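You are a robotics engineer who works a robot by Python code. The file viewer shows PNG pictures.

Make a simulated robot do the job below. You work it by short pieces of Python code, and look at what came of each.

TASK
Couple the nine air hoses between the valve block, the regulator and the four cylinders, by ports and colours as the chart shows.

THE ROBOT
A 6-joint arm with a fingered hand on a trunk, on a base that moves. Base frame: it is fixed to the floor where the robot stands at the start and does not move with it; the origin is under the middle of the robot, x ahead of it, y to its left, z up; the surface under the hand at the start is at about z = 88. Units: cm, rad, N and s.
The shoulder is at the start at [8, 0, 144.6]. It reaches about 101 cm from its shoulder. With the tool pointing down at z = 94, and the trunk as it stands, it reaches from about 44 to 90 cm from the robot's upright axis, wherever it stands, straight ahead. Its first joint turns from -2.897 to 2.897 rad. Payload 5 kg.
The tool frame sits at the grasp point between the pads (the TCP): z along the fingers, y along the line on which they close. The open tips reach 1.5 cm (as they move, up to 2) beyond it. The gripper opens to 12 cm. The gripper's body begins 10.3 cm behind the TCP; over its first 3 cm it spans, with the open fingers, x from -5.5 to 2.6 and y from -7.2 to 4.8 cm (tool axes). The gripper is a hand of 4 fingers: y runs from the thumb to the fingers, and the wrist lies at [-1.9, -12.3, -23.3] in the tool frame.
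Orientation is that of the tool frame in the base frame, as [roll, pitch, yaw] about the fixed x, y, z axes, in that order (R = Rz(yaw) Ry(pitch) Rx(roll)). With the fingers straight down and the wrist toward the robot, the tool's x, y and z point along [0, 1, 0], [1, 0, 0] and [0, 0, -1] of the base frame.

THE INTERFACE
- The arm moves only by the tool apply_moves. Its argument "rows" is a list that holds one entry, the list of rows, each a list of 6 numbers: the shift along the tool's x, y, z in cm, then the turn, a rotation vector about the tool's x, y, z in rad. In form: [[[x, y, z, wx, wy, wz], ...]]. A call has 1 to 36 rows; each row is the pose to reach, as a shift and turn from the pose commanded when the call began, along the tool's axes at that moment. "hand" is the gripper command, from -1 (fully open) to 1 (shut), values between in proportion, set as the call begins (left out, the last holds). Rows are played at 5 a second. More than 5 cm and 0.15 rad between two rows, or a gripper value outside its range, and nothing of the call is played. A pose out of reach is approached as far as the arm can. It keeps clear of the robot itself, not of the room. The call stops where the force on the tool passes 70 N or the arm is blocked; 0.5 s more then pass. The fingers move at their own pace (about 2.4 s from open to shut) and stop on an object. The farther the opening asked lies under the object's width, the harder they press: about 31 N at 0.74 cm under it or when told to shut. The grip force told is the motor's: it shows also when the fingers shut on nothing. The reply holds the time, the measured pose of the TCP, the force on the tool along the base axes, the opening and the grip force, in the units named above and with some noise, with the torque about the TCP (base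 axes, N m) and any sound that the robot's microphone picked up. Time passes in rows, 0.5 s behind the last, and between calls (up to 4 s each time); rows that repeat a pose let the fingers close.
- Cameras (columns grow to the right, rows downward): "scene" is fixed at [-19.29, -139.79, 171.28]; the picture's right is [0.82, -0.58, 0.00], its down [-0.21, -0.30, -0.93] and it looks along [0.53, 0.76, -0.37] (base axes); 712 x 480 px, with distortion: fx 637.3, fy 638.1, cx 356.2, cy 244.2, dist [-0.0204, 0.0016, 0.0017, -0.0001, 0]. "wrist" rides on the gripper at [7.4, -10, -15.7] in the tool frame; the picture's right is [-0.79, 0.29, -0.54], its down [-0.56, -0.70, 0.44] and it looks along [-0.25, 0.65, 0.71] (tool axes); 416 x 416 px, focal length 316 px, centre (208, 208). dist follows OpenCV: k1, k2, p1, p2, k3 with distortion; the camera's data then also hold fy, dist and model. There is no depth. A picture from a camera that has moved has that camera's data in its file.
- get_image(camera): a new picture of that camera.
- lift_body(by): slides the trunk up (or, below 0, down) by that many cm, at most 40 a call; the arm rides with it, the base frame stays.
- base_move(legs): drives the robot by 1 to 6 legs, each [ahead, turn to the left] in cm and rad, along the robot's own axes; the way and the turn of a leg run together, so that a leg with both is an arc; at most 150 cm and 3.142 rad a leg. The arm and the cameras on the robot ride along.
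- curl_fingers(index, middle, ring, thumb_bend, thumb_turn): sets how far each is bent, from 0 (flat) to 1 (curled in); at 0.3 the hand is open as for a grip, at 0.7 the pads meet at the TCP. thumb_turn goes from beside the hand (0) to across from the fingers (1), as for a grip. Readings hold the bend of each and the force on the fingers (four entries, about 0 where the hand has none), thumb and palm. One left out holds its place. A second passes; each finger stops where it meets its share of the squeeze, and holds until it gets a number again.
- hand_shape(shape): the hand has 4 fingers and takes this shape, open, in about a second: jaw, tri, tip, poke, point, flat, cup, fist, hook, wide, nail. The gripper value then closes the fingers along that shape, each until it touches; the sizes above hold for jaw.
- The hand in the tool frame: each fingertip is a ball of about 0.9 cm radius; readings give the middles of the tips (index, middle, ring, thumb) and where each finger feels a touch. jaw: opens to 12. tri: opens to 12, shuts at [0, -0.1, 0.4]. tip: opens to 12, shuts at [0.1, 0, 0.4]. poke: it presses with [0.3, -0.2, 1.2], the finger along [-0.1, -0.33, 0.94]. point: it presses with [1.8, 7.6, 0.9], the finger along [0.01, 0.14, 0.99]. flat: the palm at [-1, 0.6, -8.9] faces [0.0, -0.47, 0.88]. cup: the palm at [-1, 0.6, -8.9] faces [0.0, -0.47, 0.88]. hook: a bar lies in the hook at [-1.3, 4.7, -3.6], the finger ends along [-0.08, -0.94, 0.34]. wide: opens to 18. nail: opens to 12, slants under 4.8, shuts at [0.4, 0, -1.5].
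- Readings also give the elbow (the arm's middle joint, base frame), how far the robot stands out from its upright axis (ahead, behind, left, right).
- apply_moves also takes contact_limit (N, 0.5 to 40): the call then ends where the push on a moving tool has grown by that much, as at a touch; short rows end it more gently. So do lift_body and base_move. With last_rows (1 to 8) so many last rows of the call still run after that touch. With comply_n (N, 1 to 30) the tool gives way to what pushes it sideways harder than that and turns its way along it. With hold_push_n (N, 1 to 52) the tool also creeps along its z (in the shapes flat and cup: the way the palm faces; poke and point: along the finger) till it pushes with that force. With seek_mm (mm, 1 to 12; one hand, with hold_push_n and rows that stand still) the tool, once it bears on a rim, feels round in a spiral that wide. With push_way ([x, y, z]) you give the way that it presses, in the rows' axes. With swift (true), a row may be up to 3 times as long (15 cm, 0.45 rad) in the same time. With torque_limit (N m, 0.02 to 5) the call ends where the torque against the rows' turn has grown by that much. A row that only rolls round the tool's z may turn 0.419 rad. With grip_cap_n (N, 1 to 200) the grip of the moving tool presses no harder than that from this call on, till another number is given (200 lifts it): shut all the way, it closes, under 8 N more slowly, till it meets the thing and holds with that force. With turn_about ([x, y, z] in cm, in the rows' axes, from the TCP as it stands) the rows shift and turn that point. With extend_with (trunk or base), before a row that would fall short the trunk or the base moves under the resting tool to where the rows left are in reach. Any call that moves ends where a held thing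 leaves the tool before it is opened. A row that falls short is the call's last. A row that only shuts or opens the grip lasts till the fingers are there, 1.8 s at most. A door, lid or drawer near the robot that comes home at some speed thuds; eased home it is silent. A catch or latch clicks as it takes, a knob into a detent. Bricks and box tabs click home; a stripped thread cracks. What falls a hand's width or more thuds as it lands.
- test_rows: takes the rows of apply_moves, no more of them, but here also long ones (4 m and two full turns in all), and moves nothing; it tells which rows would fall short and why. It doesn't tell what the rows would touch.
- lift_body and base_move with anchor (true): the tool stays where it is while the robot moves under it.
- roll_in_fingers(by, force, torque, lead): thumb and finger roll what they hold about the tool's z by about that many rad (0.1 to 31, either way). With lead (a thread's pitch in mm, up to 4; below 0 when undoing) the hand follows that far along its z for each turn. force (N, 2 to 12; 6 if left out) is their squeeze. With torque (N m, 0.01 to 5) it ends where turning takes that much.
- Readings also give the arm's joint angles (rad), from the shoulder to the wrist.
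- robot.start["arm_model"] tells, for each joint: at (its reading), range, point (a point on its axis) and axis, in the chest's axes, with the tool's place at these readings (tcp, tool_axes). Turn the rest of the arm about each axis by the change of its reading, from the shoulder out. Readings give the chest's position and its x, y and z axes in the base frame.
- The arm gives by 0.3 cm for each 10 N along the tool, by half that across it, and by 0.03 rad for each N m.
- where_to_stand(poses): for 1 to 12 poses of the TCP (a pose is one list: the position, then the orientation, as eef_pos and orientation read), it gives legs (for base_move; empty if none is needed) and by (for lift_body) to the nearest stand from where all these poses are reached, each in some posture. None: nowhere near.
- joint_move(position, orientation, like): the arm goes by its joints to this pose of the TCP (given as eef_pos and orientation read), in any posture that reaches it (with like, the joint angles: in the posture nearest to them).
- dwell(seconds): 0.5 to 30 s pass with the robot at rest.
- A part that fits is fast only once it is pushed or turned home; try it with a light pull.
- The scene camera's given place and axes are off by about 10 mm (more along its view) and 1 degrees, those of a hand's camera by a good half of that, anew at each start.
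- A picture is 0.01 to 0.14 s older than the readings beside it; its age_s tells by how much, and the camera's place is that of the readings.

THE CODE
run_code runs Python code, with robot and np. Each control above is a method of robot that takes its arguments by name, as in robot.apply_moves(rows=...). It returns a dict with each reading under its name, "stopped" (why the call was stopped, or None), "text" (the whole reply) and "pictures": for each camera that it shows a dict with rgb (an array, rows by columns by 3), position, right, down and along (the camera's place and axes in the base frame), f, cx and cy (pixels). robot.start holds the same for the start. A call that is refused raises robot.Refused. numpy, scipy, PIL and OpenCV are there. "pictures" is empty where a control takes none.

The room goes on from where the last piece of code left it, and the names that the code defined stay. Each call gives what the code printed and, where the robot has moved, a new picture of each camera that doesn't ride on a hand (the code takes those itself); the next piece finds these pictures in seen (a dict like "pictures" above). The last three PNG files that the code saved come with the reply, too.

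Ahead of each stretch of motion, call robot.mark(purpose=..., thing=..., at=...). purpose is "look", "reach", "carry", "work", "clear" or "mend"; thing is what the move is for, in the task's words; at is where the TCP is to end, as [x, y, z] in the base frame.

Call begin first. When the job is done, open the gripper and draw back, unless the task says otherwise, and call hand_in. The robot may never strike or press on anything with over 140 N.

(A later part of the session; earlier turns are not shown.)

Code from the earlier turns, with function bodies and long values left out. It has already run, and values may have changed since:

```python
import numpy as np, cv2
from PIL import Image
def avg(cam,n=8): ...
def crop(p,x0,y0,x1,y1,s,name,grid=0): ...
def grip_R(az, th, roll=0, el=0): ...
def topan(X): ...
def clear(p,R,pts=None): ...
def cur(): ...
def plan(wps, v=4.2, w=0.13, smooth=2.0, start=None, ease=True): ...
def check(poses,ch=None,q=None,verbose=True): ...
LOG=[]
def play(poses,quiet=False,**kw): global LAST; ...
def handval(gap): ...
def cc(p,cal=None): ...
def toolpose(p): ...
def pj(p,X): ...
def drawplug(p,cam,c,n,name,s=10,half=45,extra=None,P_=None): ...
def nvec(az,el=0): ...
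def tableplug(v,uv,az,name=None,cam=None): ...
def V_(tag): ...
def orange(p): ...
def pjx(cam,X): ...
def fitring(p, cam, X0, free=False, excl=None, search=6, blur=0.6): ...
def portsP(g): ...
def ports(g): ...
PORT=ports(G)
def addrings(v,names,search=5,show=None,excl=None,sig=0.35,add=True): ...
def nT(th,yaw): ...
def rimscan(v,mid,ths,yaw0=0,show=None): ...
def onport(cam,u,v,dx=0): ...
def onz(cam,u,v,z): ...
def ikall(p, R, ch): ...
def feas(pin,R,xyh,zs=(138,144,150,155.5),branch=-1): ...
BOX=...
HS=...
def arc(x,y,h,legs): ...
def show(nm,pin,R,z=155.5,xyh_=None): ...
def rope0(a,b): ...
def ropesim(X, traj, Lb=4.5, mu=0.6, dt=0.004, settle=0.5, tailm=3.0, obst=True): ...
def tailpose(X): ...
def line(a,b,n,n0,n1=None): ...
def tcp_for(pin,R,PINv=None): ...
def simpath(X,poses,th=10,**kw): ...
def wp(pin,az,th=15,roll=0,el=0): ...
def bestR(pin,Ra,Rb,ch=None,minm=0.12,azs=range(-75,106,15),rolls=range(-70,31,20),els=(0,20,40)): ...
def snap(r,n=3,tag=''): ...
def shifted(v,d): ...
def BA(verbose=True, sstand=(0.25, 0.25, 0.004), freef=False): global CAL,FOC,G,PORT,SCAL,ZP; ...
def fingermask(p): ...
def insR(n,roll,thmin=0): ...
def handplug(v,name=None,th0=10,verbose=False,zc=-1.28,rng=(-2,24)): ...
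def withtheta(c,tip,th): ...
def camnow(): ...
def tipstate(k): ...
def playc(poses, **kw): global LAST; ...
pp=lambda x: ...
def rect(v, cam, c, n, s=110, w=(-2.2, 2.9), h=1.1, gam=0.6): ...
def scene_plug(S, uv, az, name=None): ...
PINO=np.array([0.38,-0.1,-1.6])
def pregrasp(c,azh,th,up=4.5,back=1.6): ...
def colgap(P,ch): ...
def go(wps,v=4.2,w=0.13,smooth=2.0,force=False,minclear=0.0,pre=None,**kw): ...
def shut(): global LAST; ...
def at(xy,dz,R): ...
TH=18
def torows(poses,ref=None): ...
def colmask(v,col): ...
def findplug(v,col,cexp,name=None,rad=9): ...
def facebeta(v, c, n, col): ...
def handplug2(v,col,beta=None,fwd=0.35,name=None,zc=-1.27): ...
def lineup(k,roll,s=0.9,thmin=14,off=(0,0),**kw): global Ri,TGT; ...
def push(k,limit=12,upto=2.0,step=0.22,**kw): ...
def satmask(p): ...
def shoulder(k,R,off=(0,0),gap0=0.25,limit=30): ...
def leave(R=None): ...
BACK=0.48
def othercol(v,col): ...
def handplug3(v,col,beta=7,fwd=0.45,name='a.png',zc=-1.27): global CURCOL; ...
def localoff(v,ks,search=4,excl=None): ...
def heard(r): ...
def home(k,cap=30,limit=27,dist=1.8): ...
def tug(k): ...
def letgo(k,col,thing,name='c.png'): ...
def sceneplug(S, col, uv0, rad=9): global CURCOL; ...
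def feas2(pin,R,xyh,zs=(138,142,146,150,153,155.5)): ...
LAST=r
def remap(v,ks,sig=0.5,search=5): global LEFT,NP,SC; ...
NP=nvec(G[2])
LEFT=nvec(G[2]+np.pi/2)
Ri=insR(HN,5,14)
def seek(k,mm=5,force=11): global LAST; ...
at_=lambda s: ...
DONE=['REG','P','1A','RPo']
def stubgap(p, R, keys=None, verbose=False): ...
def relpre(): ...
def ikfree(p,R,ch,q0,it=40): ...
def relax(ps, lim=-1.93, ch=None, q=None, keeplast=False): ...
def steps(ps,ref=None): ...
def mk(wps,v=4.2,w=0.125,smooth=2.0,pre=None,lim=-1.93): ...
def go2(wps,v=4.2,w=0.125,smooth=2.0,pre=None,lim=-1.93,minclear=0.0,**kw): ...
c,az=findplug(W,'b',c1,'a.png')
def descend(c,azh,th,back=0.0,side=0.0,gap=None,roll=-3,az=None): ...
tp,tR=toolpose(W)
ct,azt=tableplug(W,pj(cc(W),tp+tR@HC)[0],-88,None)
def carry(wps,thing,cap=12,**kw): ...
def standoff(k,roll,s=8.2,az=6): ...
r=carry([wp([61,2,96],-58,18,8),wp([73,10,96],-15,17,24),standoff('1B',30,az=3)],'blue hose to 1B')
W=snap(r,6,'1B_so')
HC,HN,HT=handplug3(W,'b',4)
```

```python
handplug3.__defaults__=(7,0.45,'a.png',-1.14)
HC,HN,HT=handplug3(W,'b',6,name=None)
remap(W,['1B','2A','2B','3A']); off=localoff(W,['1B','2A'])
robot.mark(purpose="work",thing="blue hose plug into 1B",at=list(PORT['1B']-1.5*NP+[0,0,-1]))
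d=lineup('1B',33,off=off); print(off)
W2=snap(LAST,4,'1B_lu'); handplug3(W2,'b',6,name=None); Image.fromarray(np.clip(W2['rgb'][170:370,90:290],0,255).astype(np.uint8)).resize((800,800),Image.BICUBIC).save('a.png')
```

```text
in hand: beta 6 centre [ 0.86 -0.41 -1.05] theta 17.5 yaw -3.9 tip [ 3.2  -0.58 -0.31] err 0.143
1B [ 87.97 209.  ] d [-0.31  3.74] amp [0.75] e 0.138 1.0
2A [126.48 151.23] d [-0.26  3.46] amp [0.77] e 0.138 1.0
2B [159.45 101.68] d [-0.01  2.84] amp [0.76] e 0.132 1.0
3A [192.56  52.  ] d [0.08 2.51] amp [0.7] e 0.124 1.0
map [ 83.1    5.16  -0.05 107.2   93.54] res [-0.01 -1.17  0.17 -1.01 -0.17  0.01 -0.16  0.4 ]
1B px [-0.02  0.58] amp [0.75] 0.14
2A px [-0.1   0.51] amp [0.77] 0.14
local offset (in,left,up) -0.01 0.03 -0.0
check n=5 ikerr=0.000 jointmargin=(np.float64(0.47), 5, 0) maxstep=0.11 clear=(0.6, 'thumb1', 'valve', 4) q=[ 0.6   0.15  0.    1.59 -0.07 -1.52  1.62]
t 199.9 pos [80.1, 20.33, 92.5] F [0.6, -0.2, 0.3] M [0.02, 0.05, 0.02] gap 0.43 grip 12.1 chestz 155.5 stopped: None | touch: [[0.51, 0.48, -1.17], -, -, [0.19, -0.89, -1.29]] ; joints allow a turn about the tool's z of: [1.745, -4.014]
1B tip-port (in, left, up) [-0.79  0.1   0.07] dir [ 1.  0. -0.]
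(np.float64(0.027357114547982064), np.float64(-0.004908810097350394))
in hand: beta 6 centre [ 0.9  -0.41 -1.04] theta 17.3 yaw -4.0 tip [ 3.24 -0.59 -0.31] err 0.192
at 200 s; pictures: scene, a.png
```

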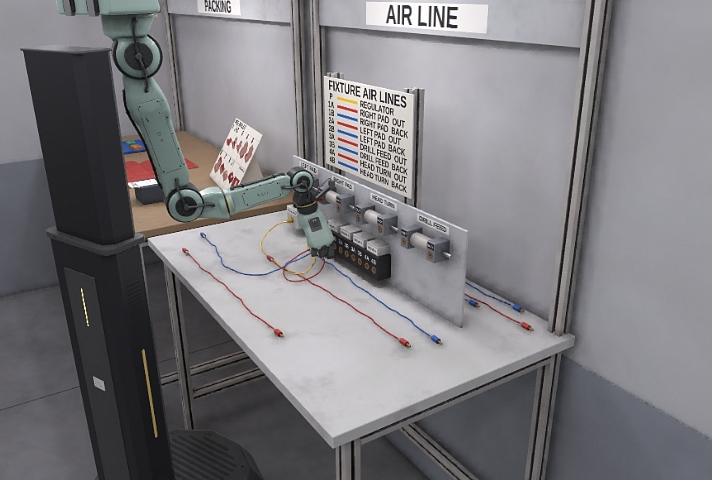

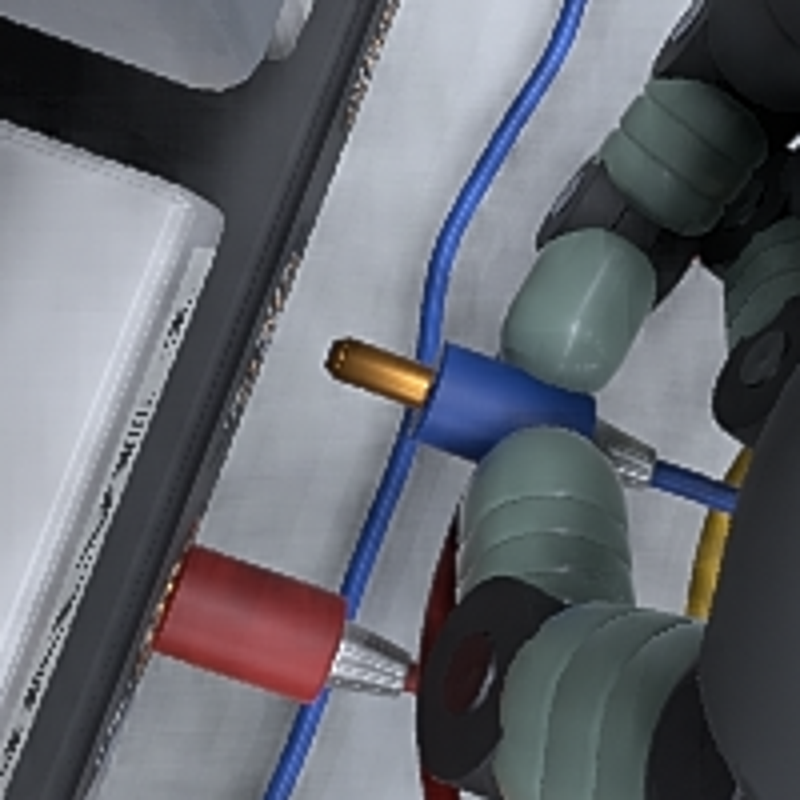

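```python
r,d=push('1B',limit=11,upto=1.3,grip_cap_n=15)
W2=snap(r,3,'1B_p'); Image.fromarray(np.clip(W2['rgb'][170:370,90:290],0,255).astype(np.uint8)).resize((800,800),Image.BICUBIC).save('a.png')
```

```text
t 202.0 pos [81.68, 20.18, 92.32] F [-7.8, 0.3, 1.9] M [0.0, -0.09, -0.01] gap 0.29 grip 15.1 chestz 155.5 stopped: None | touch: [[0.29, 0.43, -1.1], -, -, [0.22, -0.92, -1.09]] ; joints allow a turn about the tool's z of: [1.745, -4.014]
1B tip-port (in, left, up) [ 0.87  0.08 -0.08] dir [ 1.   -0.01  0.  ]
[15.1, 0.1, 0.0, 0.0, 15.3, 0.0] [0.51, 0.94, -1.41] [0.1, -1.59, -1.62]
at 202 s; pictures: scene, a.png
```

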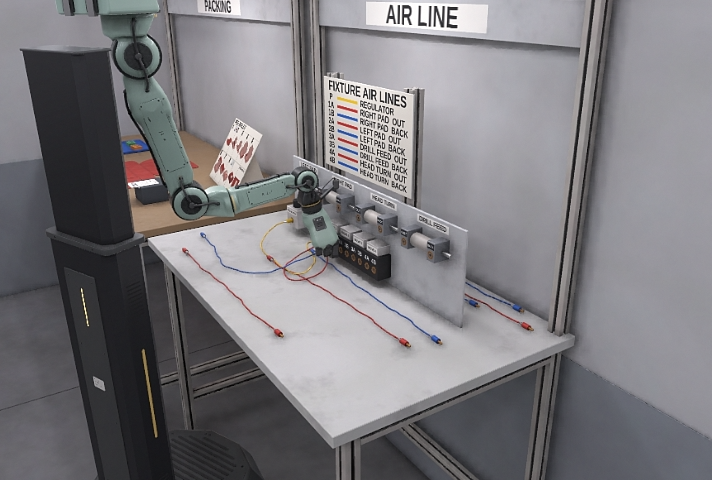

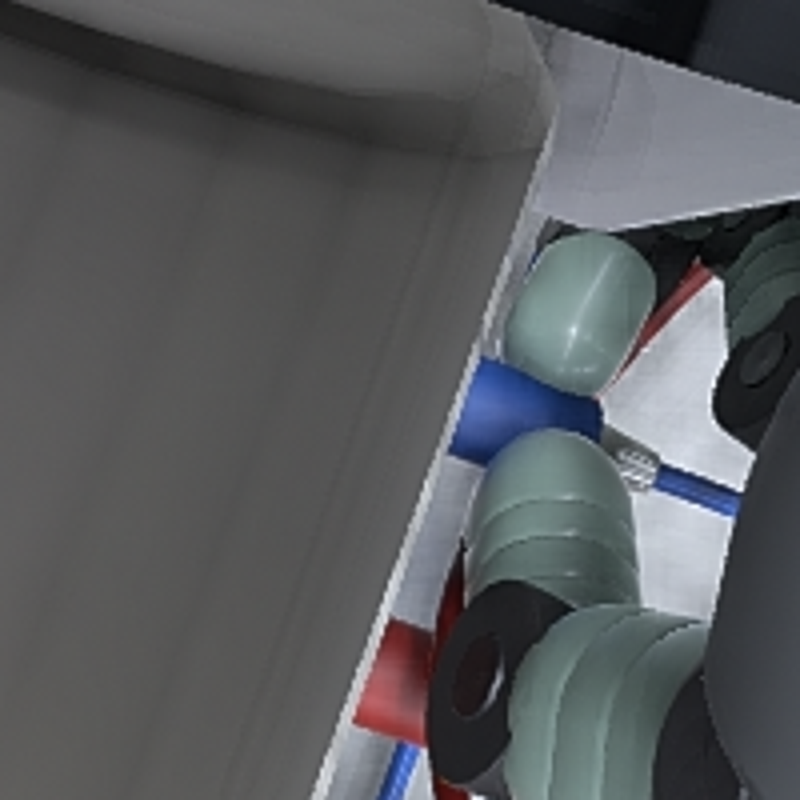

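```python
r,d=home('1B',limit=20,dist=1.8); print(heard(r))
if heard(r): r=tug('1B')
W2=snap(r,3,'1B_h'); Image.fromarray(np.clip(W2['rgb'],0,255).astype(np.uint8)).resize((832,832),Image.BICUBIC).save('a.png')
```

```text
t 204.2 pos [82.19, 20.03, 92.19] F [-5.5, 0.3, 3.1] M [-0.02, -0.01, -0.04] gap 0.28 grip 30.2 chestz 155.41 stopped: stopped in row 8: the force on the tool changed by as much as was asked; the commanded pose now lies on the row's line, as far along as the tool got | touch: [[0.34, 0.39, -1.15], -, -, [-0.07, -0.87, -1.19]] ; joints allow a turn about the tool's z of: [1.745, -3.491] ; stopped in row 8: the force on the tool changed by as much as was asked; the commanded pose now lies on the row's line, as far along as the tool got
1B tip-port (in, left, up) [ 1.32 -0.04 -0.13] dir [ 1.   -0.01  0.  ]
[31.4, 0.0, 0.1, 0.0, 34.6, 0.1] [0.51, 0.94, -1.41] [-0.27, -1.39, -1.7]
False
at 204 s; pictures: scene, a.png
```

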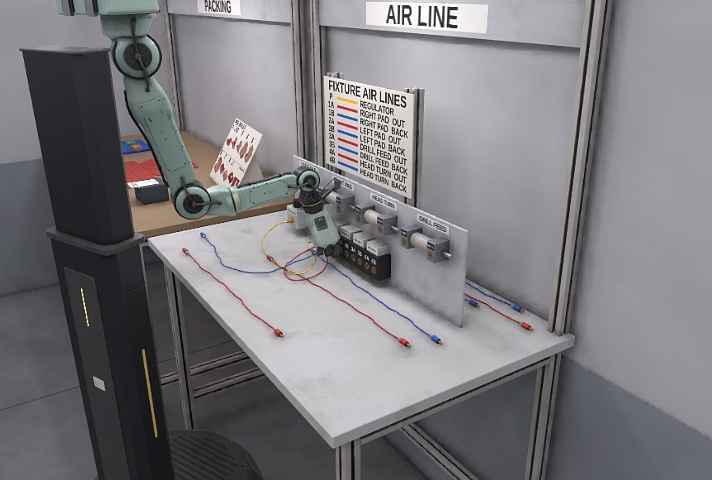

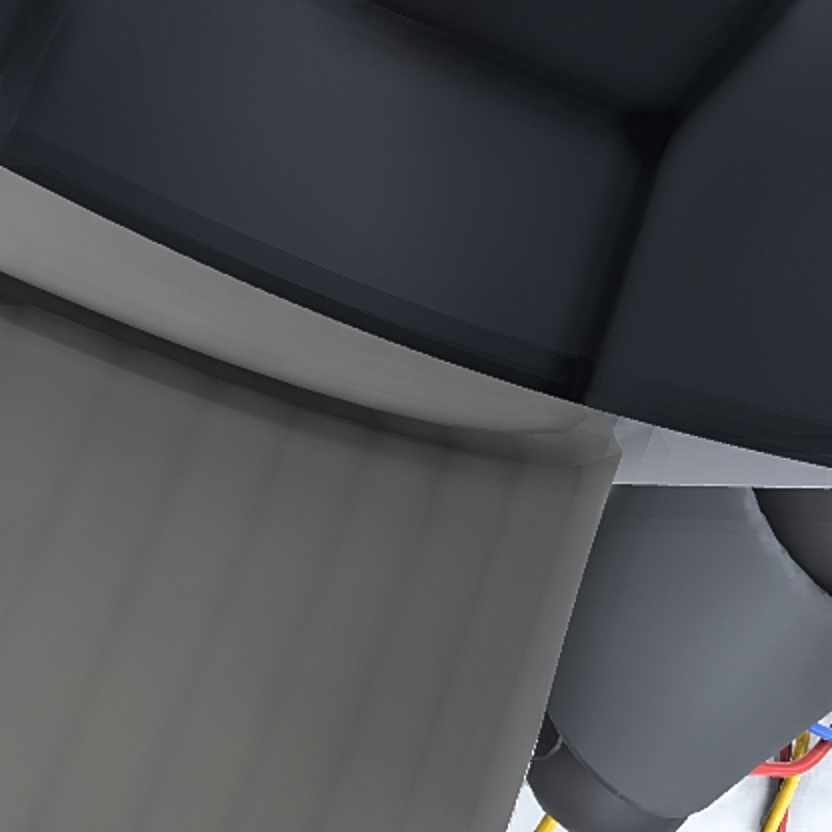

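```python
tp,tR=camnow()
print('cam lens',topan(tp+tR@np.array([7.4,-10,-15.7]))[0],'cam body',topan(tp+tR@np.array(HS[0][0]))[0],BOX['RPb'],BOX['barrel'])
print(clear(tp,tR),clear(tp+0.6*NP,tR))
for l in LOG[-3:]: print(l['text'][:700]); print()
```

```text
cam lens [  1.24  13.47 111.93] cam body [  1.15  13.57 113.8 ] ([0, np.float64(9.724940019034594), 105.4], [5, np.float64(12.924940019034594), 110.7]) ([0.6, -35, 106], [5, 46, 110.2])
(0.8, 'thumb1', 'valve') (0.2, 'thumb1', 'valve')
t: 199.9
eef_pos: [80.1, 20.33, 92.5]
orientation: [-2.549, -0.217, -0.276]
wrist_force: [0.6, -0.2, 0.3]
moment: [0.02, 0.05, 0.02]
finger_gap: 0.43
finger_force: 12.1
shape: nail
bend: [0.75, 1.0, 1.0, 0.48, 1.0]
finger forces: [11.7, 0.0, 0.0, 0.0, 11.4, 0.0]
fingertips: [[0.51, 0.94, -1.41], [-1.13, -0.27, -6.96], [-3.34, -0.49, -7.7], [0.21, -1.67, -1.74]]
touch: [[0.51, 0.48, -1.17], -, -, [0.19, -0.89, -1.29]]
joint angles: [0.599, 0.091, 0.0, 1.66, -0.065, -1.539, 1.616]
elbow: [38.69, 27.33, 115.49]
joints allow a turn about the tool's z of: [1.745, -4.014]
trunk travel left (down, up): [-83.4, 0.6]
robot x, y, heading: [24.08, 26.33, 0.365]
stands out: [53.9, 29.6, 33.8, 34.1]
ches

t: 202.0
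eef_pos: [81.68, 20.18, 92.32]
orientation: [-2.552, -0.222, -0.28]
wrist_force: [-7.8, 0.3, 1.9]
moment: [0.0, -0.09, -0.01]
finger_gap: 0.29
finger_force: 15.1
shape: nail
bend: [0.75, 1.0, 1.0, 0.48, 1.0]
finger forces: [15.1, 0.1, 0.0, 0.0, 15.3, 0.0]
fingertips: [[0.51, 0.94, -1.41], [-1.13, -0.27, -6.96], [-3.34, -0.49, -7.7], [0.1, -1.59, -1.62]]
touch: [[0.29, 0.43, -1.1], -, -, [0.22, -0.92, -1.09]]
joint angles: [0.59, 0.129, 0.0, 1.606, -0.07, -1.518, 1.634]
elbow: [40.28, 27.1, 115.64]
joints allow a turn about the tool's z of: [1.745, -4.014]
trunk travel left (down, up): [-83.4, 0.6]
robot x, y, heading: [24.08, 26.32, 0.365]
stands out: [55.3, 29.6, 33.8, 34.7]
chest 

t: 204.2
eef_pos: [82.19, 20.03, 92.19]
orientation: [-2.553, -0.217, -0.285]
wrist_force: [-5.5, 0.3, 3.1]
moment: [-0.02, -0.01, -0.04]
finger_gap: 0.28
finger_force: 30.2
shape: nail
bend: [0.75, 1.0, 1.0, 0.48, 1.0]
finger forces: [31.4, 0.0, 0.1, 0.0, 34.6, 0.1]
fingertips: [[0.51, 0.94, -1.41], [-1.13, -0.27, -6.96], [-3.34, -0.49, -7.7], [-0.27, -1.39, -1.7]]
touch: [[0.34, 0.39, -1.15], -, -, [-0.07, -0.87, -1.19]]
joint angles: [0.586, 0.145, 0.0, 1.587, -0.07, -1.518, 1.641]
elbow: [41.18, 26.9, 115.7]
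joints allow a turn about the tool's z of: [1.745, -3.491]
trunk travel left (down, up): [-83.4, 0.6]
robot x, y, heading: [24.11, 26.34, 0.365]
stands out: [55.7, 29.6, 33.8, 34.9]
at 204 s; pictures: none, as the robot has not moved
```

```python
p,R=cur(); r=play([(p+s*NP+[0,0,0.08],R) for s in np.arange(0.3,1.81,0.3)],contact_limit=27,hand=1.0,grip_cap_n=30); d=tipstate('1B'); print(r['finger forces'],r['fingertips'][0],r['fingertips'][3],heard(r))
```

```text
t 205.7 pos [82.73, 20.13, 92.37] F [-34.0, 0.7, 5.7] M [-0.02, -0.27, -0.24] gap 0.3 grip 30.2 chestz 155.44 stopped: None | touch: [[0.29, 0.36, -1.17], -, -, [-0.44, -0.74, -1.38]] ; joints allow a turn about the tool's z of: [1.745, -3.142]
1B tip-port (in, left, up) [ 1.97 -0.01 -0.11] dir [ 1.   -0.01 -0.01]
[30.7, 0.0, 0.1, 0.1, 34.7, 0.0] [0.51, 0.94, -1.41] [-0.63, -1.41, -1.8] False
at 206 s; pictures: scene
```

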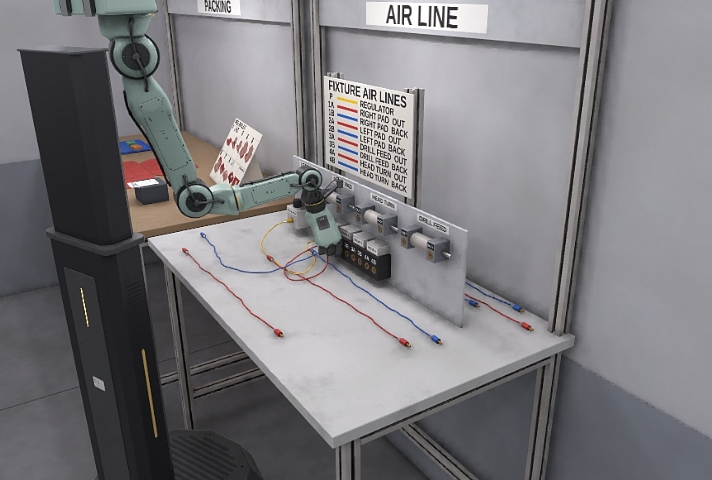

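```python
def behind(k,R,gap0=0.25,off=(0,0),F=None):
    # ease off, open a little and slide back to the ferrule
    ax=PORT[k]+off[0]*LEFT+[0,0,off[1]]; pin=np.array([0.42,-0.3,-1.35]); s0=gap0+2.2+0.9
    st=camnow(); F=max(-np.array(LAST['wrist_force'])@NP,0); a=(st[0]-0.5*NP*min(F/34,1),st[1])
    p,Rc=cur(); 
    ps=[a,a]+plan([(ax-s0*NP-R@pin,R)],v=0.8,w=0.05,start=a); check(ps); r=playc(ps,hand=handval(2.3))
    tp,tR=camnow(); print('pinch',topan(tp+tR@pin)[0]-topan(ax)[0]); return r
robot.mark(purpose="work",thing="blue hose plug into 1B",at=list(cur()[0]-2.2*NP))
p,R=cur(); r=play([(p-0.7*NP,R),(p-1.4*NP,R),(p-1.8*NP,R)]); tipstate('1B')
r=behind('1B',Ri)
W=snap(r,4,'1B_b'); drawplug(W,cc(W),PORT['1B']-(1.07)*NP,NP,'c.png',s=6,half=75)
```

```text
t 206.5 pos [82.49, 20.06, 92.46] F [-2.5, -0.8, 0.9] M [0.01, 0.0, -0.02] gap 0.22 grip 27.1 chestz 155.43 stopped: None | touch: [[0.32, 0.4, -1.04], -, -, [-0.25, -0.82, -1.35]] ; joints allow a turn about the tool's z of: [1.745, -3.491]
1B tip-port (in, left, up) [1.69 0.03 0.03] dir [ 1.   -0.01 -0.  ]
check n=6 ikerr=0.000 jointmargin=(np.float64(0.48), 5, 3) maxstep=0.02 clear=(0.4, 'thumb1', 'valve', 0) q=[ 0.6   0.1   0.    1.64 -0.06 -1.53  1.62]
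t 208.8 pos [80.4, 20.35, 92.14] F [0.5, -0.4, -0.1] M [0.0, 0.0, 0.01] gap 2.49 grip 0.1 chestz 155.44 stopped: None | joints allow a turn about the tool's z of: [1.745, -4.014]
pinch [-3.43 -0.04 -0.2 ]
at 209 s; pictures: scene, c.png
```

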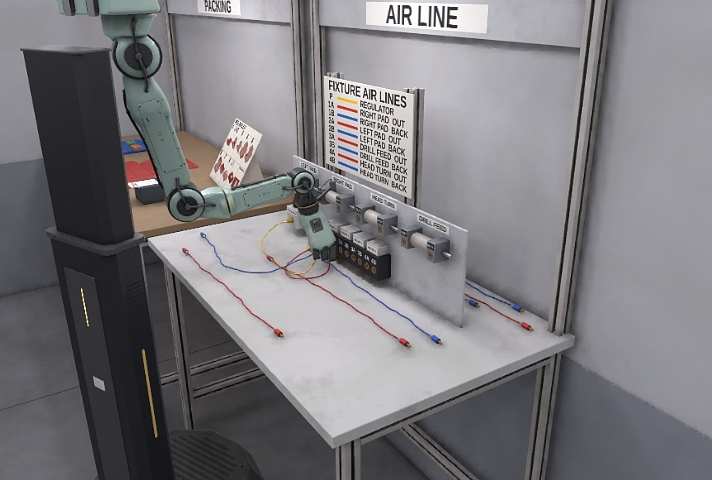

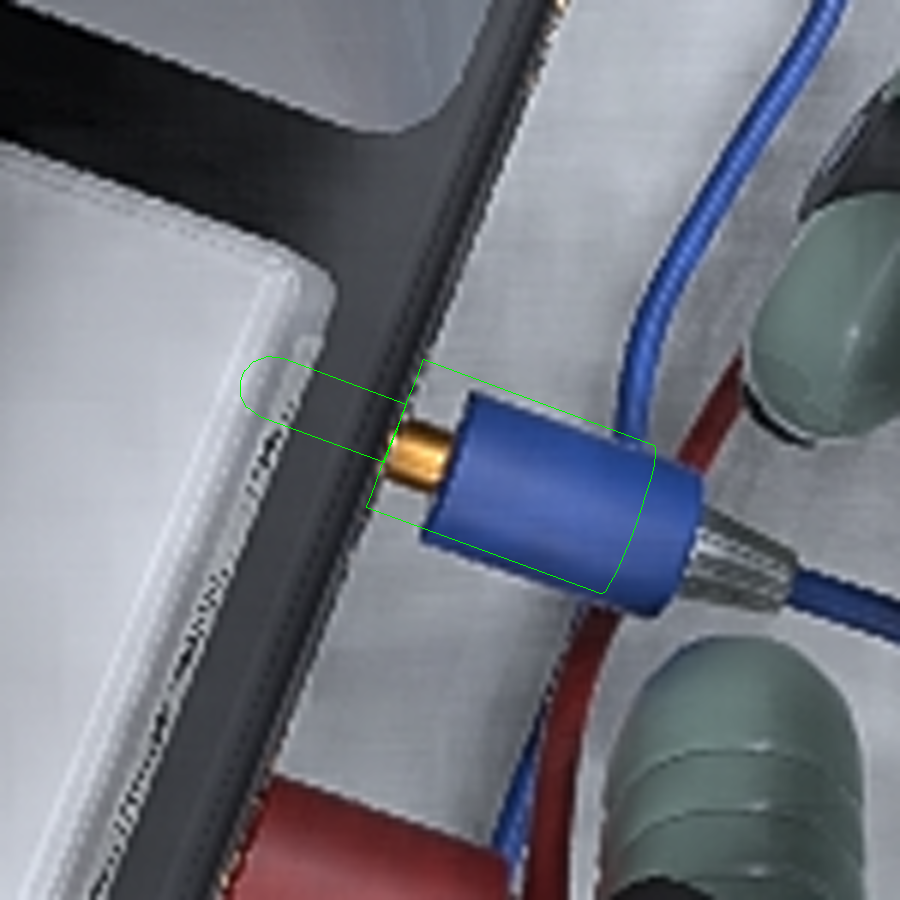

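```python
def press(k,R,gap0=0.5,off=(0,0),limit=30):
    ax=PORT[k]+off[0]*LEFT+[0,0,off[1]]; pin=np.array([0.42,-0.3,-1.35]); at_=lambda s:(ax-s*NP-R@pin,R); s0=gap0+2.2+0.9
    r=playc([at_(s0)]*4,hand=1.0,grip_cap_n=14); print(r['fingertips'][0],r['fingertips'][3],r['finger forces'])
    r=playc([at_(s) for s in np.arange(s0-0.25,1.2,-0.25)],contact_limit=limit); tp,tR=camnow(); print('pinch',topan(tp+tR@pin)[0]-topan(ax)[0],r['fingertips'][0],r['fingertips'][3],r['finger forces'],'SNAP' if heard(r) else 'no snap'); return r
r=press('1B',Ri,0.55,off=(0.15,0.05))
W=snap(r,4,'1B_c'); drawplug(W,cc(W),PORT['1B']-(1.07)*NP,NP,'c.png',s=6,half=75)
```

```text
t 210.0 pos [80.21, 20.48, 92.41] F [-0.4, 0.6, 0.0] M [0.01, -0.02, 0.0] gap 0.22 grip 2.9 chestz 155.44 stopped: None | mean force: [-0.29, -0.17, 0.01] ; touch: [[0.48, 0.08, -1.19], -, -, [0.27, -0.36, -1.31]] ; joints allow a turn about the tool's z of: [1.745, -4.014]
[0.5, 0.9, -1.37] [0.22, -1.35, -1.56] [0.7, 0.0, 0.0, 0.0, 0.7, 0.1]
t 212.3 pos [80.53, 20.31, 92.03] F [-7.9, 0.0, 3.3] M [-0.03, -0.04, 0.0] gap 0.07 grip 13.8 chestz 155.45 stopped: stopped in row 9: the force on the tool changed by as much as was asked; the commanded pose now lies on the row's line, as far along as the tool got | touch: [[0.58, 0.07, -1.22], -, -, [0.46, -0.62, -1.21]] ; joints allow a turn about the tool's z of: [1.745, -4.014] ; stopped in row 9: the force on the tool changed by as much as was asked; the commanded pose now lies on the row's line, as far along as the tool got
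pinch [-3.38 -0.05 -0.29] [0.58, 0.61, -1.6] [0.12, -1.22, -1.78] [13.1, 0.0, 0.0, 0.0, 15.5, 0.1] no snap
at 212 s; pictures: scene, c.png
```

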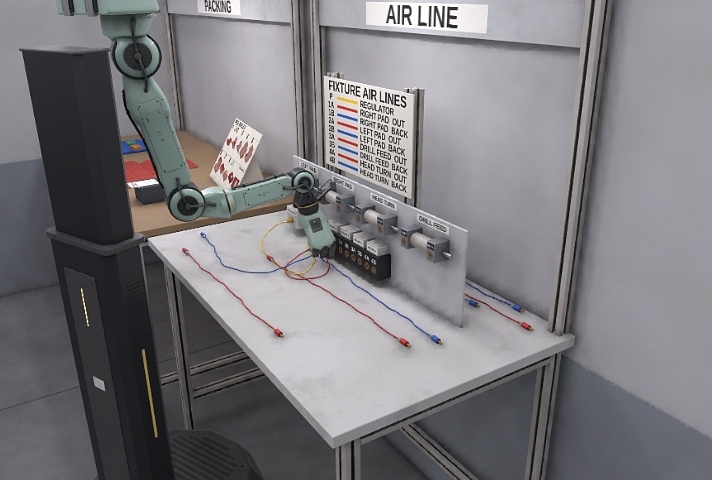

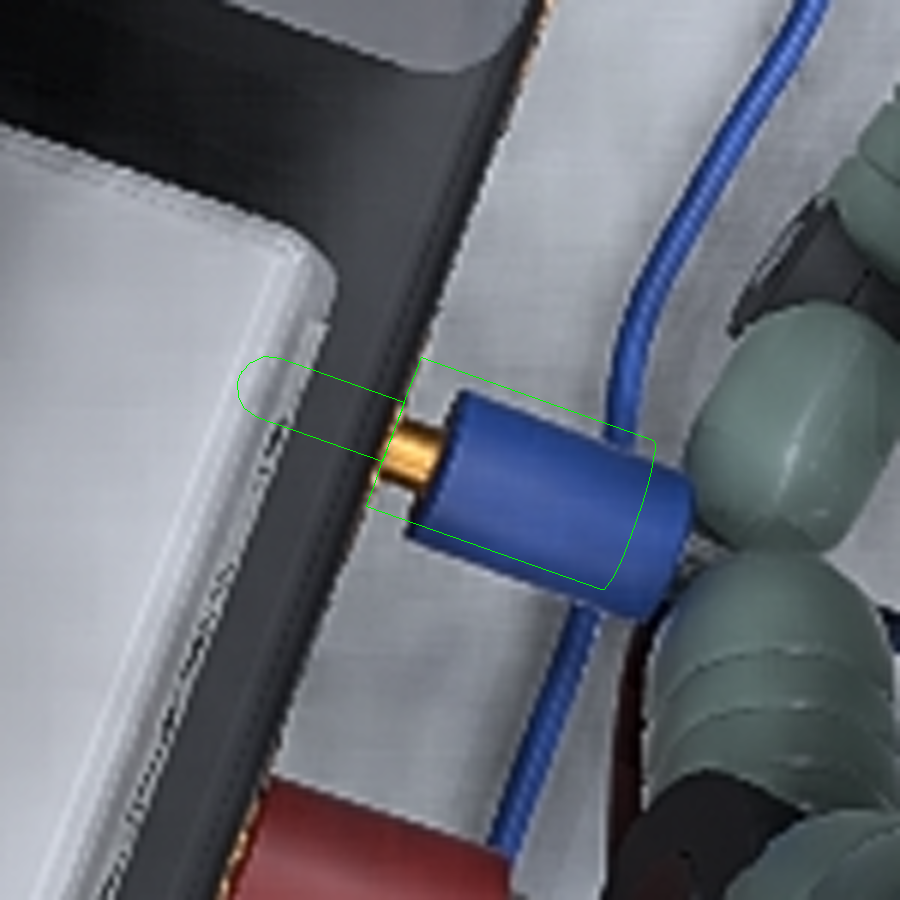

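```python
robot.mark(purpose="mend",thing="blue hose plug into 1B",at=list(cur()[0]+0.7*NP+[0,0,0.3]))
p,R=cur(); ps=[(p+[0,0,0.25],R),(p+[0,0,0.42],R)]+[(p+s*NP+[0,0,0.42+0.15*s],R) for s in np.arange(0.25,2.3,0.25)]
r=play(ps,contact_limit=28); tp,tR=camnow(); print('pinch',topan(tp+tR@np.array([0.42,-0.3,-1.35]))[0]-topan(PORT['1B'])[0],heard(r))
W=snap(r,4,'1B_d'); drawplug(W,cc(W),PORT['1B']-(1.07)*NP,NP,'c.png',s=6,half=75)
```

```text
t 215.1 pos [80.91, 20.3, 92.13] F [-6.8, -0.9, 0.7] M [0.0, -0.06, 0.01] gap 0.01 grip 13.7 chestz 155.38 stopped: stopped in row 11: the force on the tool changed by as much as was asked; the commanded pose now lies on the row's line, as far along as the tool got | touch: [[0.7, 0.01, -1.06], -, -, [0.48, -0.6, -0.99]] ; joints allow a turn about the tool's z of: [1.745, -4.014] ; heard: snap ; stopped in row 11: the force on the tool changed by as much as was asked; the commanded pose now lies on the row's line, as far along as the tool got
pinch [-2.91  0.   -0.06] True
at 215 s; pictures: scene, c.png
```

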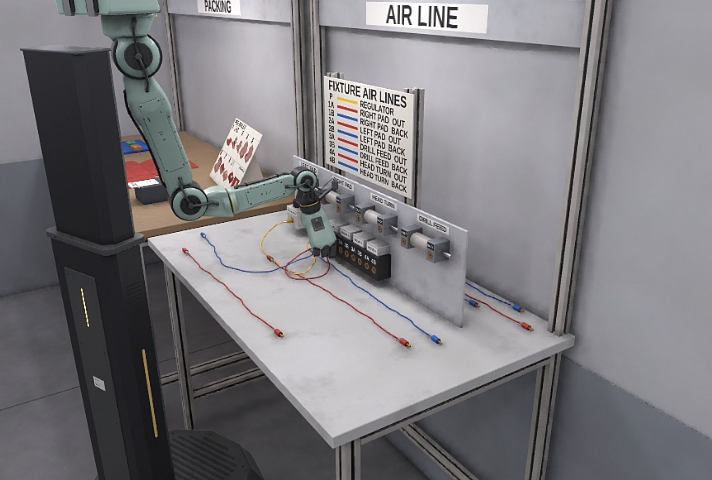

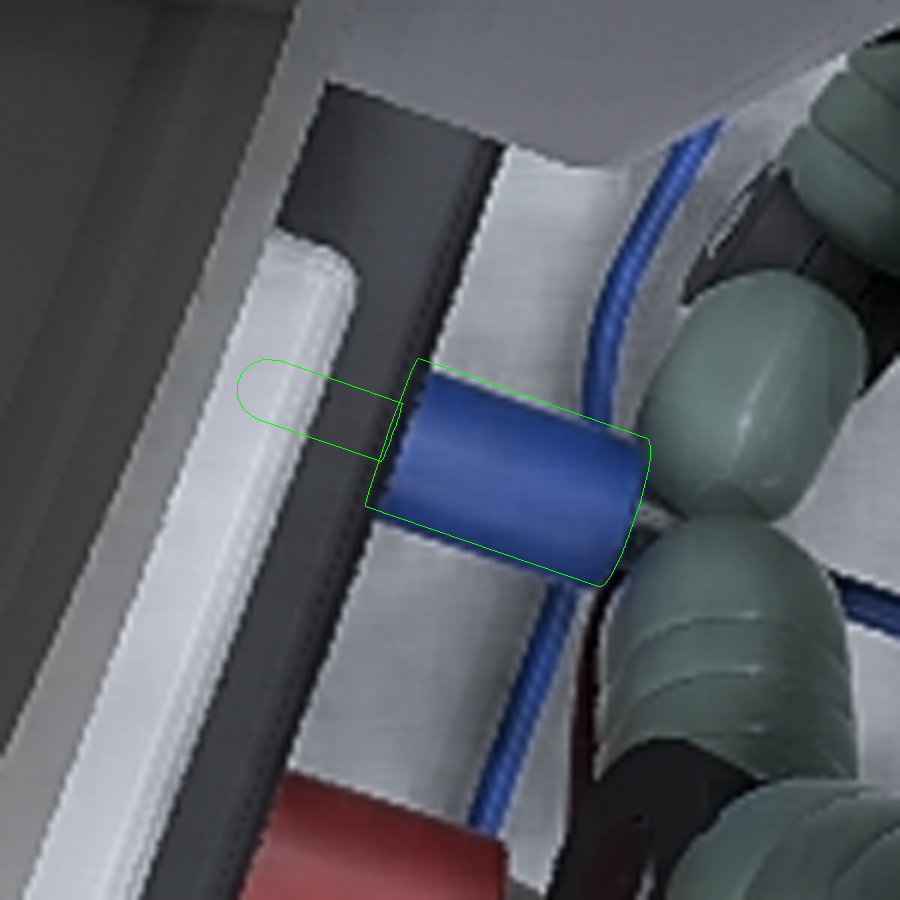

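```python
def home(k,cap=30,limit=22,dist=1.8,slope=0.14):
    p,R=cur(); F=np.array(LAST['wrist_force']); Fs=F-(F@NP)*NP; c0=np.clip(Fs/12,-0.25,0.25)
    r=play([(p+0.6*c0,R),(p+c0+0.05*NP,R)]+[(p+c0+s*NP+[0,0,slope*s],R) for s in np.arange(0.3,dist+0.01,0.3)],contact_limit=limit,hand=1.0,grip_cap_n=cap); d=tipstate(k); print(r['finger forces'],r['fingertips'][0],r['fingertips'][3],'SNAP' if heard(r) else 'no snap'); return r,d
def press(k,R,gap0=0.5,off=(0,0),limit=28):
    ax=PORT[k]+off[0]*LEFT+[0,0,off[1]]; pin=np.array([0.42,-0.3,-1.35]); at_=lambda s,u=0:(ax-s*NP-R@pin+[0,0,u],R); s0=gap0+2.2+0.9
    r=playc([at_(s0)]*4,hand=1.0,grip_cap_n=14); print(r['fingertips'][0],r['fingertips'][3],r['finger forces'])
    r=playc([at_(s,0.1+0.2*(s0-s)) for s in np.arange(s0-0.25,1.0,-0.25)],contact_limit=limit); tp,tR=camnow(); print('pinch',topan(tp+tR@pin)[0]-topan(ax)[0],r['fingertips'][0],r['fingertips'][3],r['finger forces'],'SNAP' if heard(r) else 'no snap'); return r
def release(k,thing,name='c.png'):
    pre=relpre(); robot.mark(purpose="clear",thing=thing,at=list(pre[-1][0])); r=play(relax(pre),hand=handval(2.6)); Wd=snap(r,3,k+'done'); drawplug(Wd,cc(Wd),PORT[k]-1.07*NP,NP,name,s=4,half=90); 
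    if k not in DONE: DONE.append(k)
    return Wd
robot.mark(purpose="work",thing="blue hose plug in 1B, pull test",at=list(cur()[0]-0.5*NP))
r=tug('1B'); Wd=release('1B','blue hose at 1B')
S=avg('scene',6); c1,az1=sceneplug(S,'r',(279,333)); crop(S,150,190,420,370,4,'a.png',20)
azh=-92; pg=pregrasp(c1,azh,TH,4.5,1.5); print(feas2(np.r_[c1[:2],89],grip_R(azh,TH,-3),(24.1,26.3,0.365),zs=(155.5,))[:3])
wps=[wp([73,15,100],-12,18,22),wp([56,-2,99],-60,18,5),pg]; ps,ok,worst=mk(wps)
```

```text
t 216.0 pos [80.61, 20.33, 92.33] F [7.3, -0.9, -0.7] M [0.08, 0.11, 0.04] gap 0.01 grip 17.9 chestz 155.55 stopped: None | touch: [[0.69, 0.1, -1.02], -, -, [0.47, -0.46, -0.94]] ; joints allow a turn about the tool's z of: [1.745, -4.014]
1B tip-port (in, left, up) [-0.25  0.26 -0.08] dir [ 1.   -0.01 -0.01]
pull 7.3
lean max 0.0 last 0.0
t 217.5 pos [77.49, 19.24, 94.62] F [-0.2, 0.3, 0.1] M [0.02, -0.04, 0.03] gap 2.74 grip 0.1 chestz 155.44 stopped: None | joints allow a turn about the tool's z of: [0.698, -3.84]
scene plug [ 46.22 -11.38] az -92 cost 3.2
(0.25, 155.5, array([ 1.22,  0.13,  0.  ,  1.35, -0.7 , -1.76,  2.39]))
lean max 0.0 last 0.0
check n=15 ikerr=0.000 jointmargin=(np.float64(0.11), 5, 13) maxstep=0.10 clear=(4.8, 'thumb1', 'table', 14) q=[ 1.16  0.07  0.    1.54 -0.71 -1.9   2.35]
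stub (5.7, '1B', 'hose', 'thumb1')
at 217 s; pictures: scene, c.png, a.png
```

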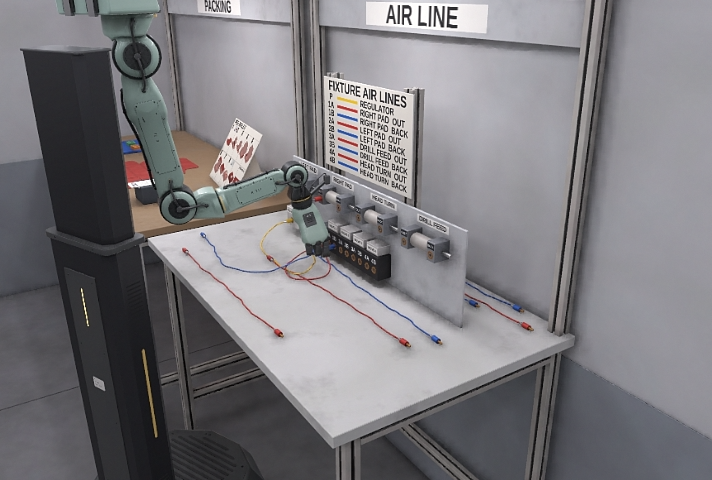

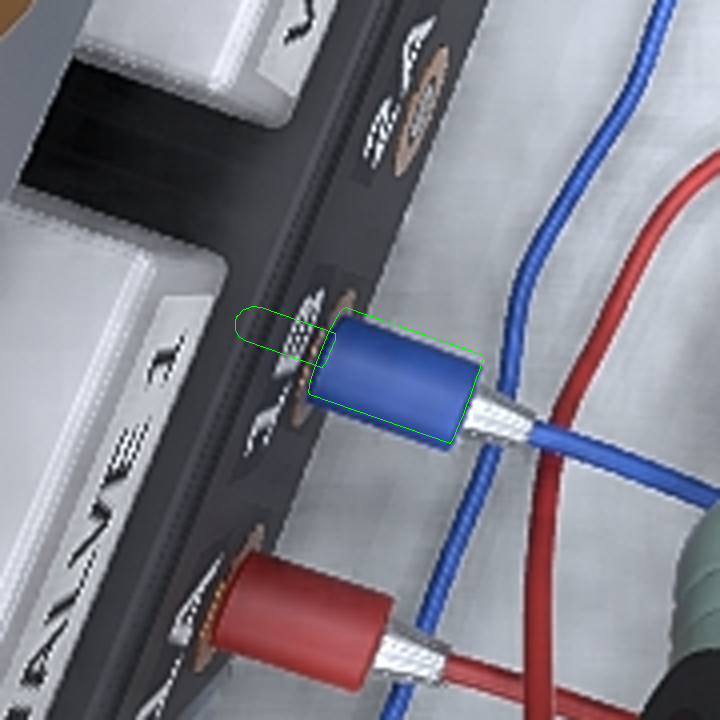

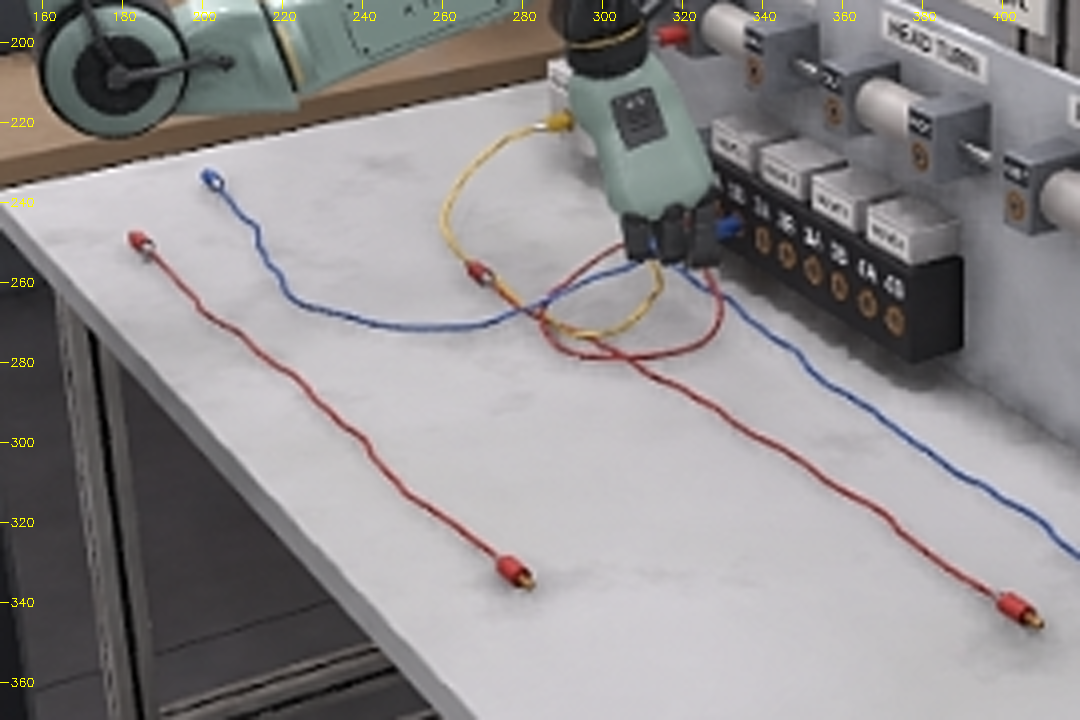

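```python
robot.mark(purpose="reach",thing="red hose plug",at=[c1[0],c1[1],87.5])
r=go2(wps)
W=snap(r,3,'r1b'); CURCOL='r'; c,az=findplug(W,'r',c1,'b.png'); print(c,az)
def pick(c,az,azh=None,col='r',side=0.0,back=None,th=None):
    r=descend(c,az if azh is None else azh,TH if th is None else th,back=BACK if back is None else back,az=az,side=side)
    W=snap(r,2,'down'); Image.fromarray(np.clip(W['rgb'][170:370,130:330],0,255).astype(np.uint8)).resize((600,600),Image.BICUBIC).save('c.png'); return r
if np.linalg.norm(c[:2]-c1[:2])<1.2 and abs(az-az1)<10: r=pick(c,az,col='r')
```

```text
lean max 0.0 last 0.0
check n=15 ikerr=0.000 jointmargin=(np.float64(0.11), 5, 13) maxstep=0.10 clear=(4.8, 'thumb1', 'table', 14) q=[ 1.16  0.07  0.    1.54 -0.71 -1.9   2.35]
stub (5.7, '1B', 'hose', 'thumb1')
t 221.0 pos [46.4, -8.67, 91.58] F [-1.0, 0.5, 0.2] M [-0.02, 0.02, 0.0] gap 2.74 grip 0.0 chestz 155.44 stopped: None | joints allow a turn about the tool's z of: [0.349, -1.92]
plug [ 46.13 -11.19  88.84] az -91.6 err 0.098
[ 46.13 -11.19  88.84] -91.57192558370755
lean max 0.0 last 0.0
check n=10 ikerr=0.000 jointmargin=(np.float64(0.15), 5, 0) maxstep=0.04 clear=(-0.0, 'thumb1', 'table', 9) q=[ 1.2   0.12  0.    1.33 -0.7  -1.75  2.41]
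t 224.1 pos [46.22, -10.76, 87.54] F [-0.6, -1.0, 1.8] M [0.02, -0.05, -0.01] gap 2.73 grip 0.2 chestz 155.43 stopped: stopped in row 10: the force on the tool changed by as much as was asked; the commanded pose now lies on the row's line, as far along as the tool got | touch: [-, -, -, [-0.29, -2.54, -0.63]] ; joints allow a turn about the tool's z of: [0.698, -1.745] ; stopped in row 10: the force on the tool changed by as much as was asked; the commanded pose now lies on the row's line, as far along as the tool got
tips [ 43.76 -10.71  89.28] [ 48.29 -10.69  89.14] want [ 46.14 -10.71  88.98]
at 224 s; pictures: scene, b.png, c.png
```

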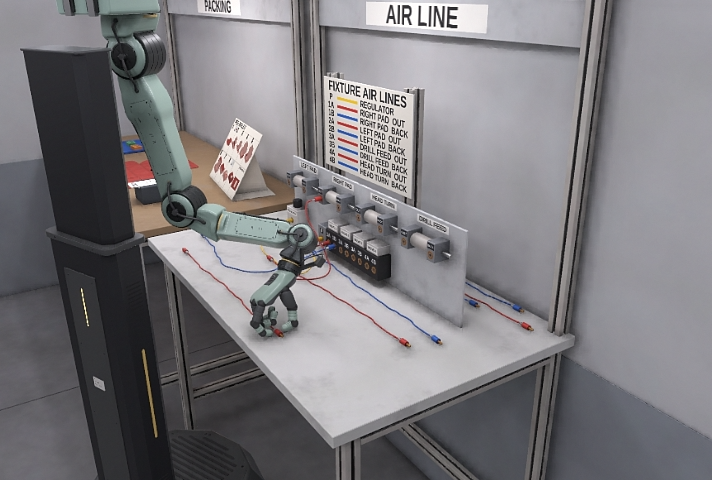

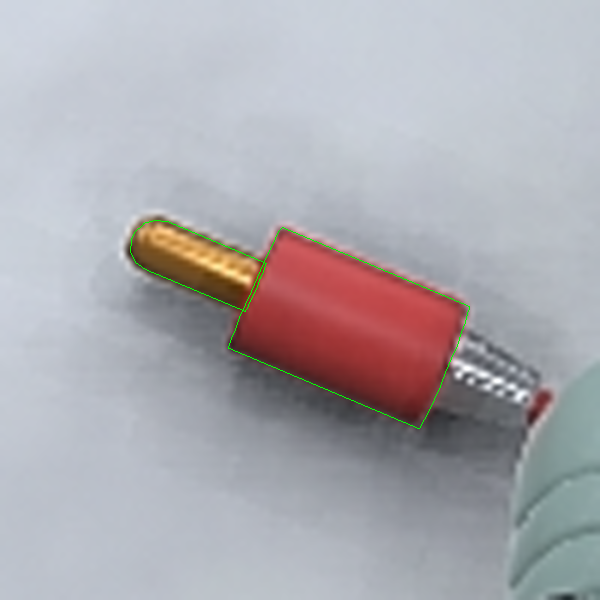

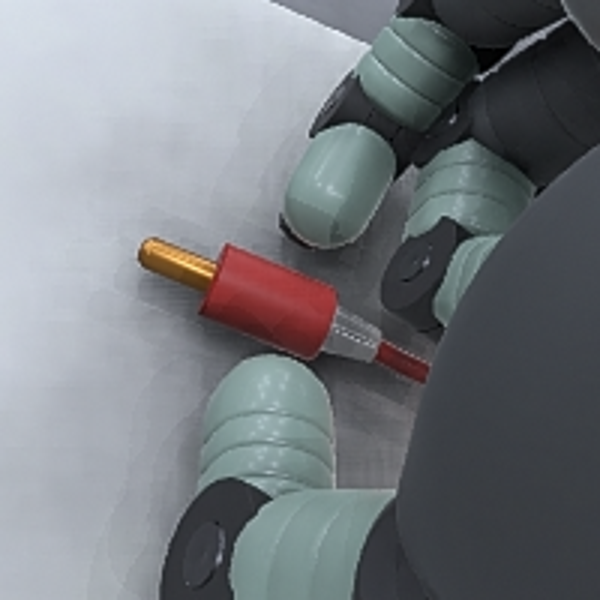

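```python
def grabcheck(col,azh):
    global HC,HN,HT,CURCOL
    r=shut(); W=snap(r,4,'shut'); CURCOL=col; HC,HN,HT=handplug3(W,col,3,name=None)
    tp,tR=toolpose(W); ct,azt=tableplug(W,pj(cc(W),tp+tR@HC)[0],azh,None); a=tR.T@(ct-tp); n=tR.T@nvec(np.radians(azt)); print('table fit in tool',a,n)
    Image.fromarray(np.clip(W['rgb'][170:370,130:330],0,255).astype(np.uint8)).resize((600,600),Image.BICUBIC).save('c.png')
    return 0.6<a[0]<1.25 and abs(n[1])<0.15 and 0.55<r['finger_gap']<1.0
okg=grabcheck('r',az); print(okg)
if okg:
    r=carry([wp([57,-6,96],-58,18,8),wp([72,6,96],-15,17,24),standoff('2A',30,az=3)],'red hose to 2A')
    W=snap(r,6,'2A_so'); HC,HN,HT=handplug3(W,'r',5); addrings(W,['2A','2B','3A'],show='b.png',add=False)
```

```text
t 226.9 pos [46.04, -10.78, 87.47] F [-0.5, -0.6, 3.0] M [0.01, -0.02, -0.02] gap 0.7 grip 5.2 chestz 155.44 stopped: None | mean force: [-0.09, 0.15, 3.47] ; touch: [[0.44, 0.38, -1.28], -, -, [0.19, -1.02, -1.3]] ; joints allow a turn about the tool's z of: [0.698, -1.745]
[[0.6, 1.13, -1.36], [-1.04, -0.3, -6.8], [-3.3, -0.7, -7.63], [0.3, -1.69, -1.72]] [5.2, 0.1, 0.1, 0.1, 5.5, 0.0]
in hand: beta 3 centre [ 0.79 -0.31 -1.06] theta 20.6 yaw -3.1 tip [ 3.09 -0.44 -0.19] err 0.109
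plug [ 46.32 -11.34  88.84] az -87.7 err 0.128
table fit in tool [ 0.84 -0.45 -1.27] [ 0.95 -0.07  0.3 ]
True
lean max 0.0 last 0.0
check n=17 ikerr=0.000 jointmargin=(np.float64(0.18), 5, 1) maxstep=0.10 clear=(1.2, 'thumb1', 'table', 0) q=[ 0.73  0.01  0.    1.78 -0.04 -1.53  1.31]
stub (4.1, '1B', 'hose', 'thumb1')
t 230.8 pos [75.34, 16.44, 93.33] F [-0.8, -0.2, 0.5] M [-0.02, -0.01, 0.02] gap 0.55 grip 5.4 chestz 155.44 stopped: None | touch: [[0.54, 0.41, -1.29], -, -, [0.38, -0.9, -1.44]] ; joints allow a turn about the tool's z of: [0.873, -3.491]
in hand: beta 5 centre [ 0.83 -0.38 -1.02] theta 18.0 yaw -2.8 tip [ 3.17 -0.5  -0.26] err 0.16
2A [ 93.51 202.24] d [0.66 0.21] amp [0.78] e 0.139 1.0
2B [127.93 149.85] d [0.45 0.31] amp [0.78] e 0.135 1.0
3A [162.59  96.99] d [0.19 0.4 ] amp [0.74] e 0.125 1.0
at 231 s; pictures: scene, c.png, a.png, b.png
```

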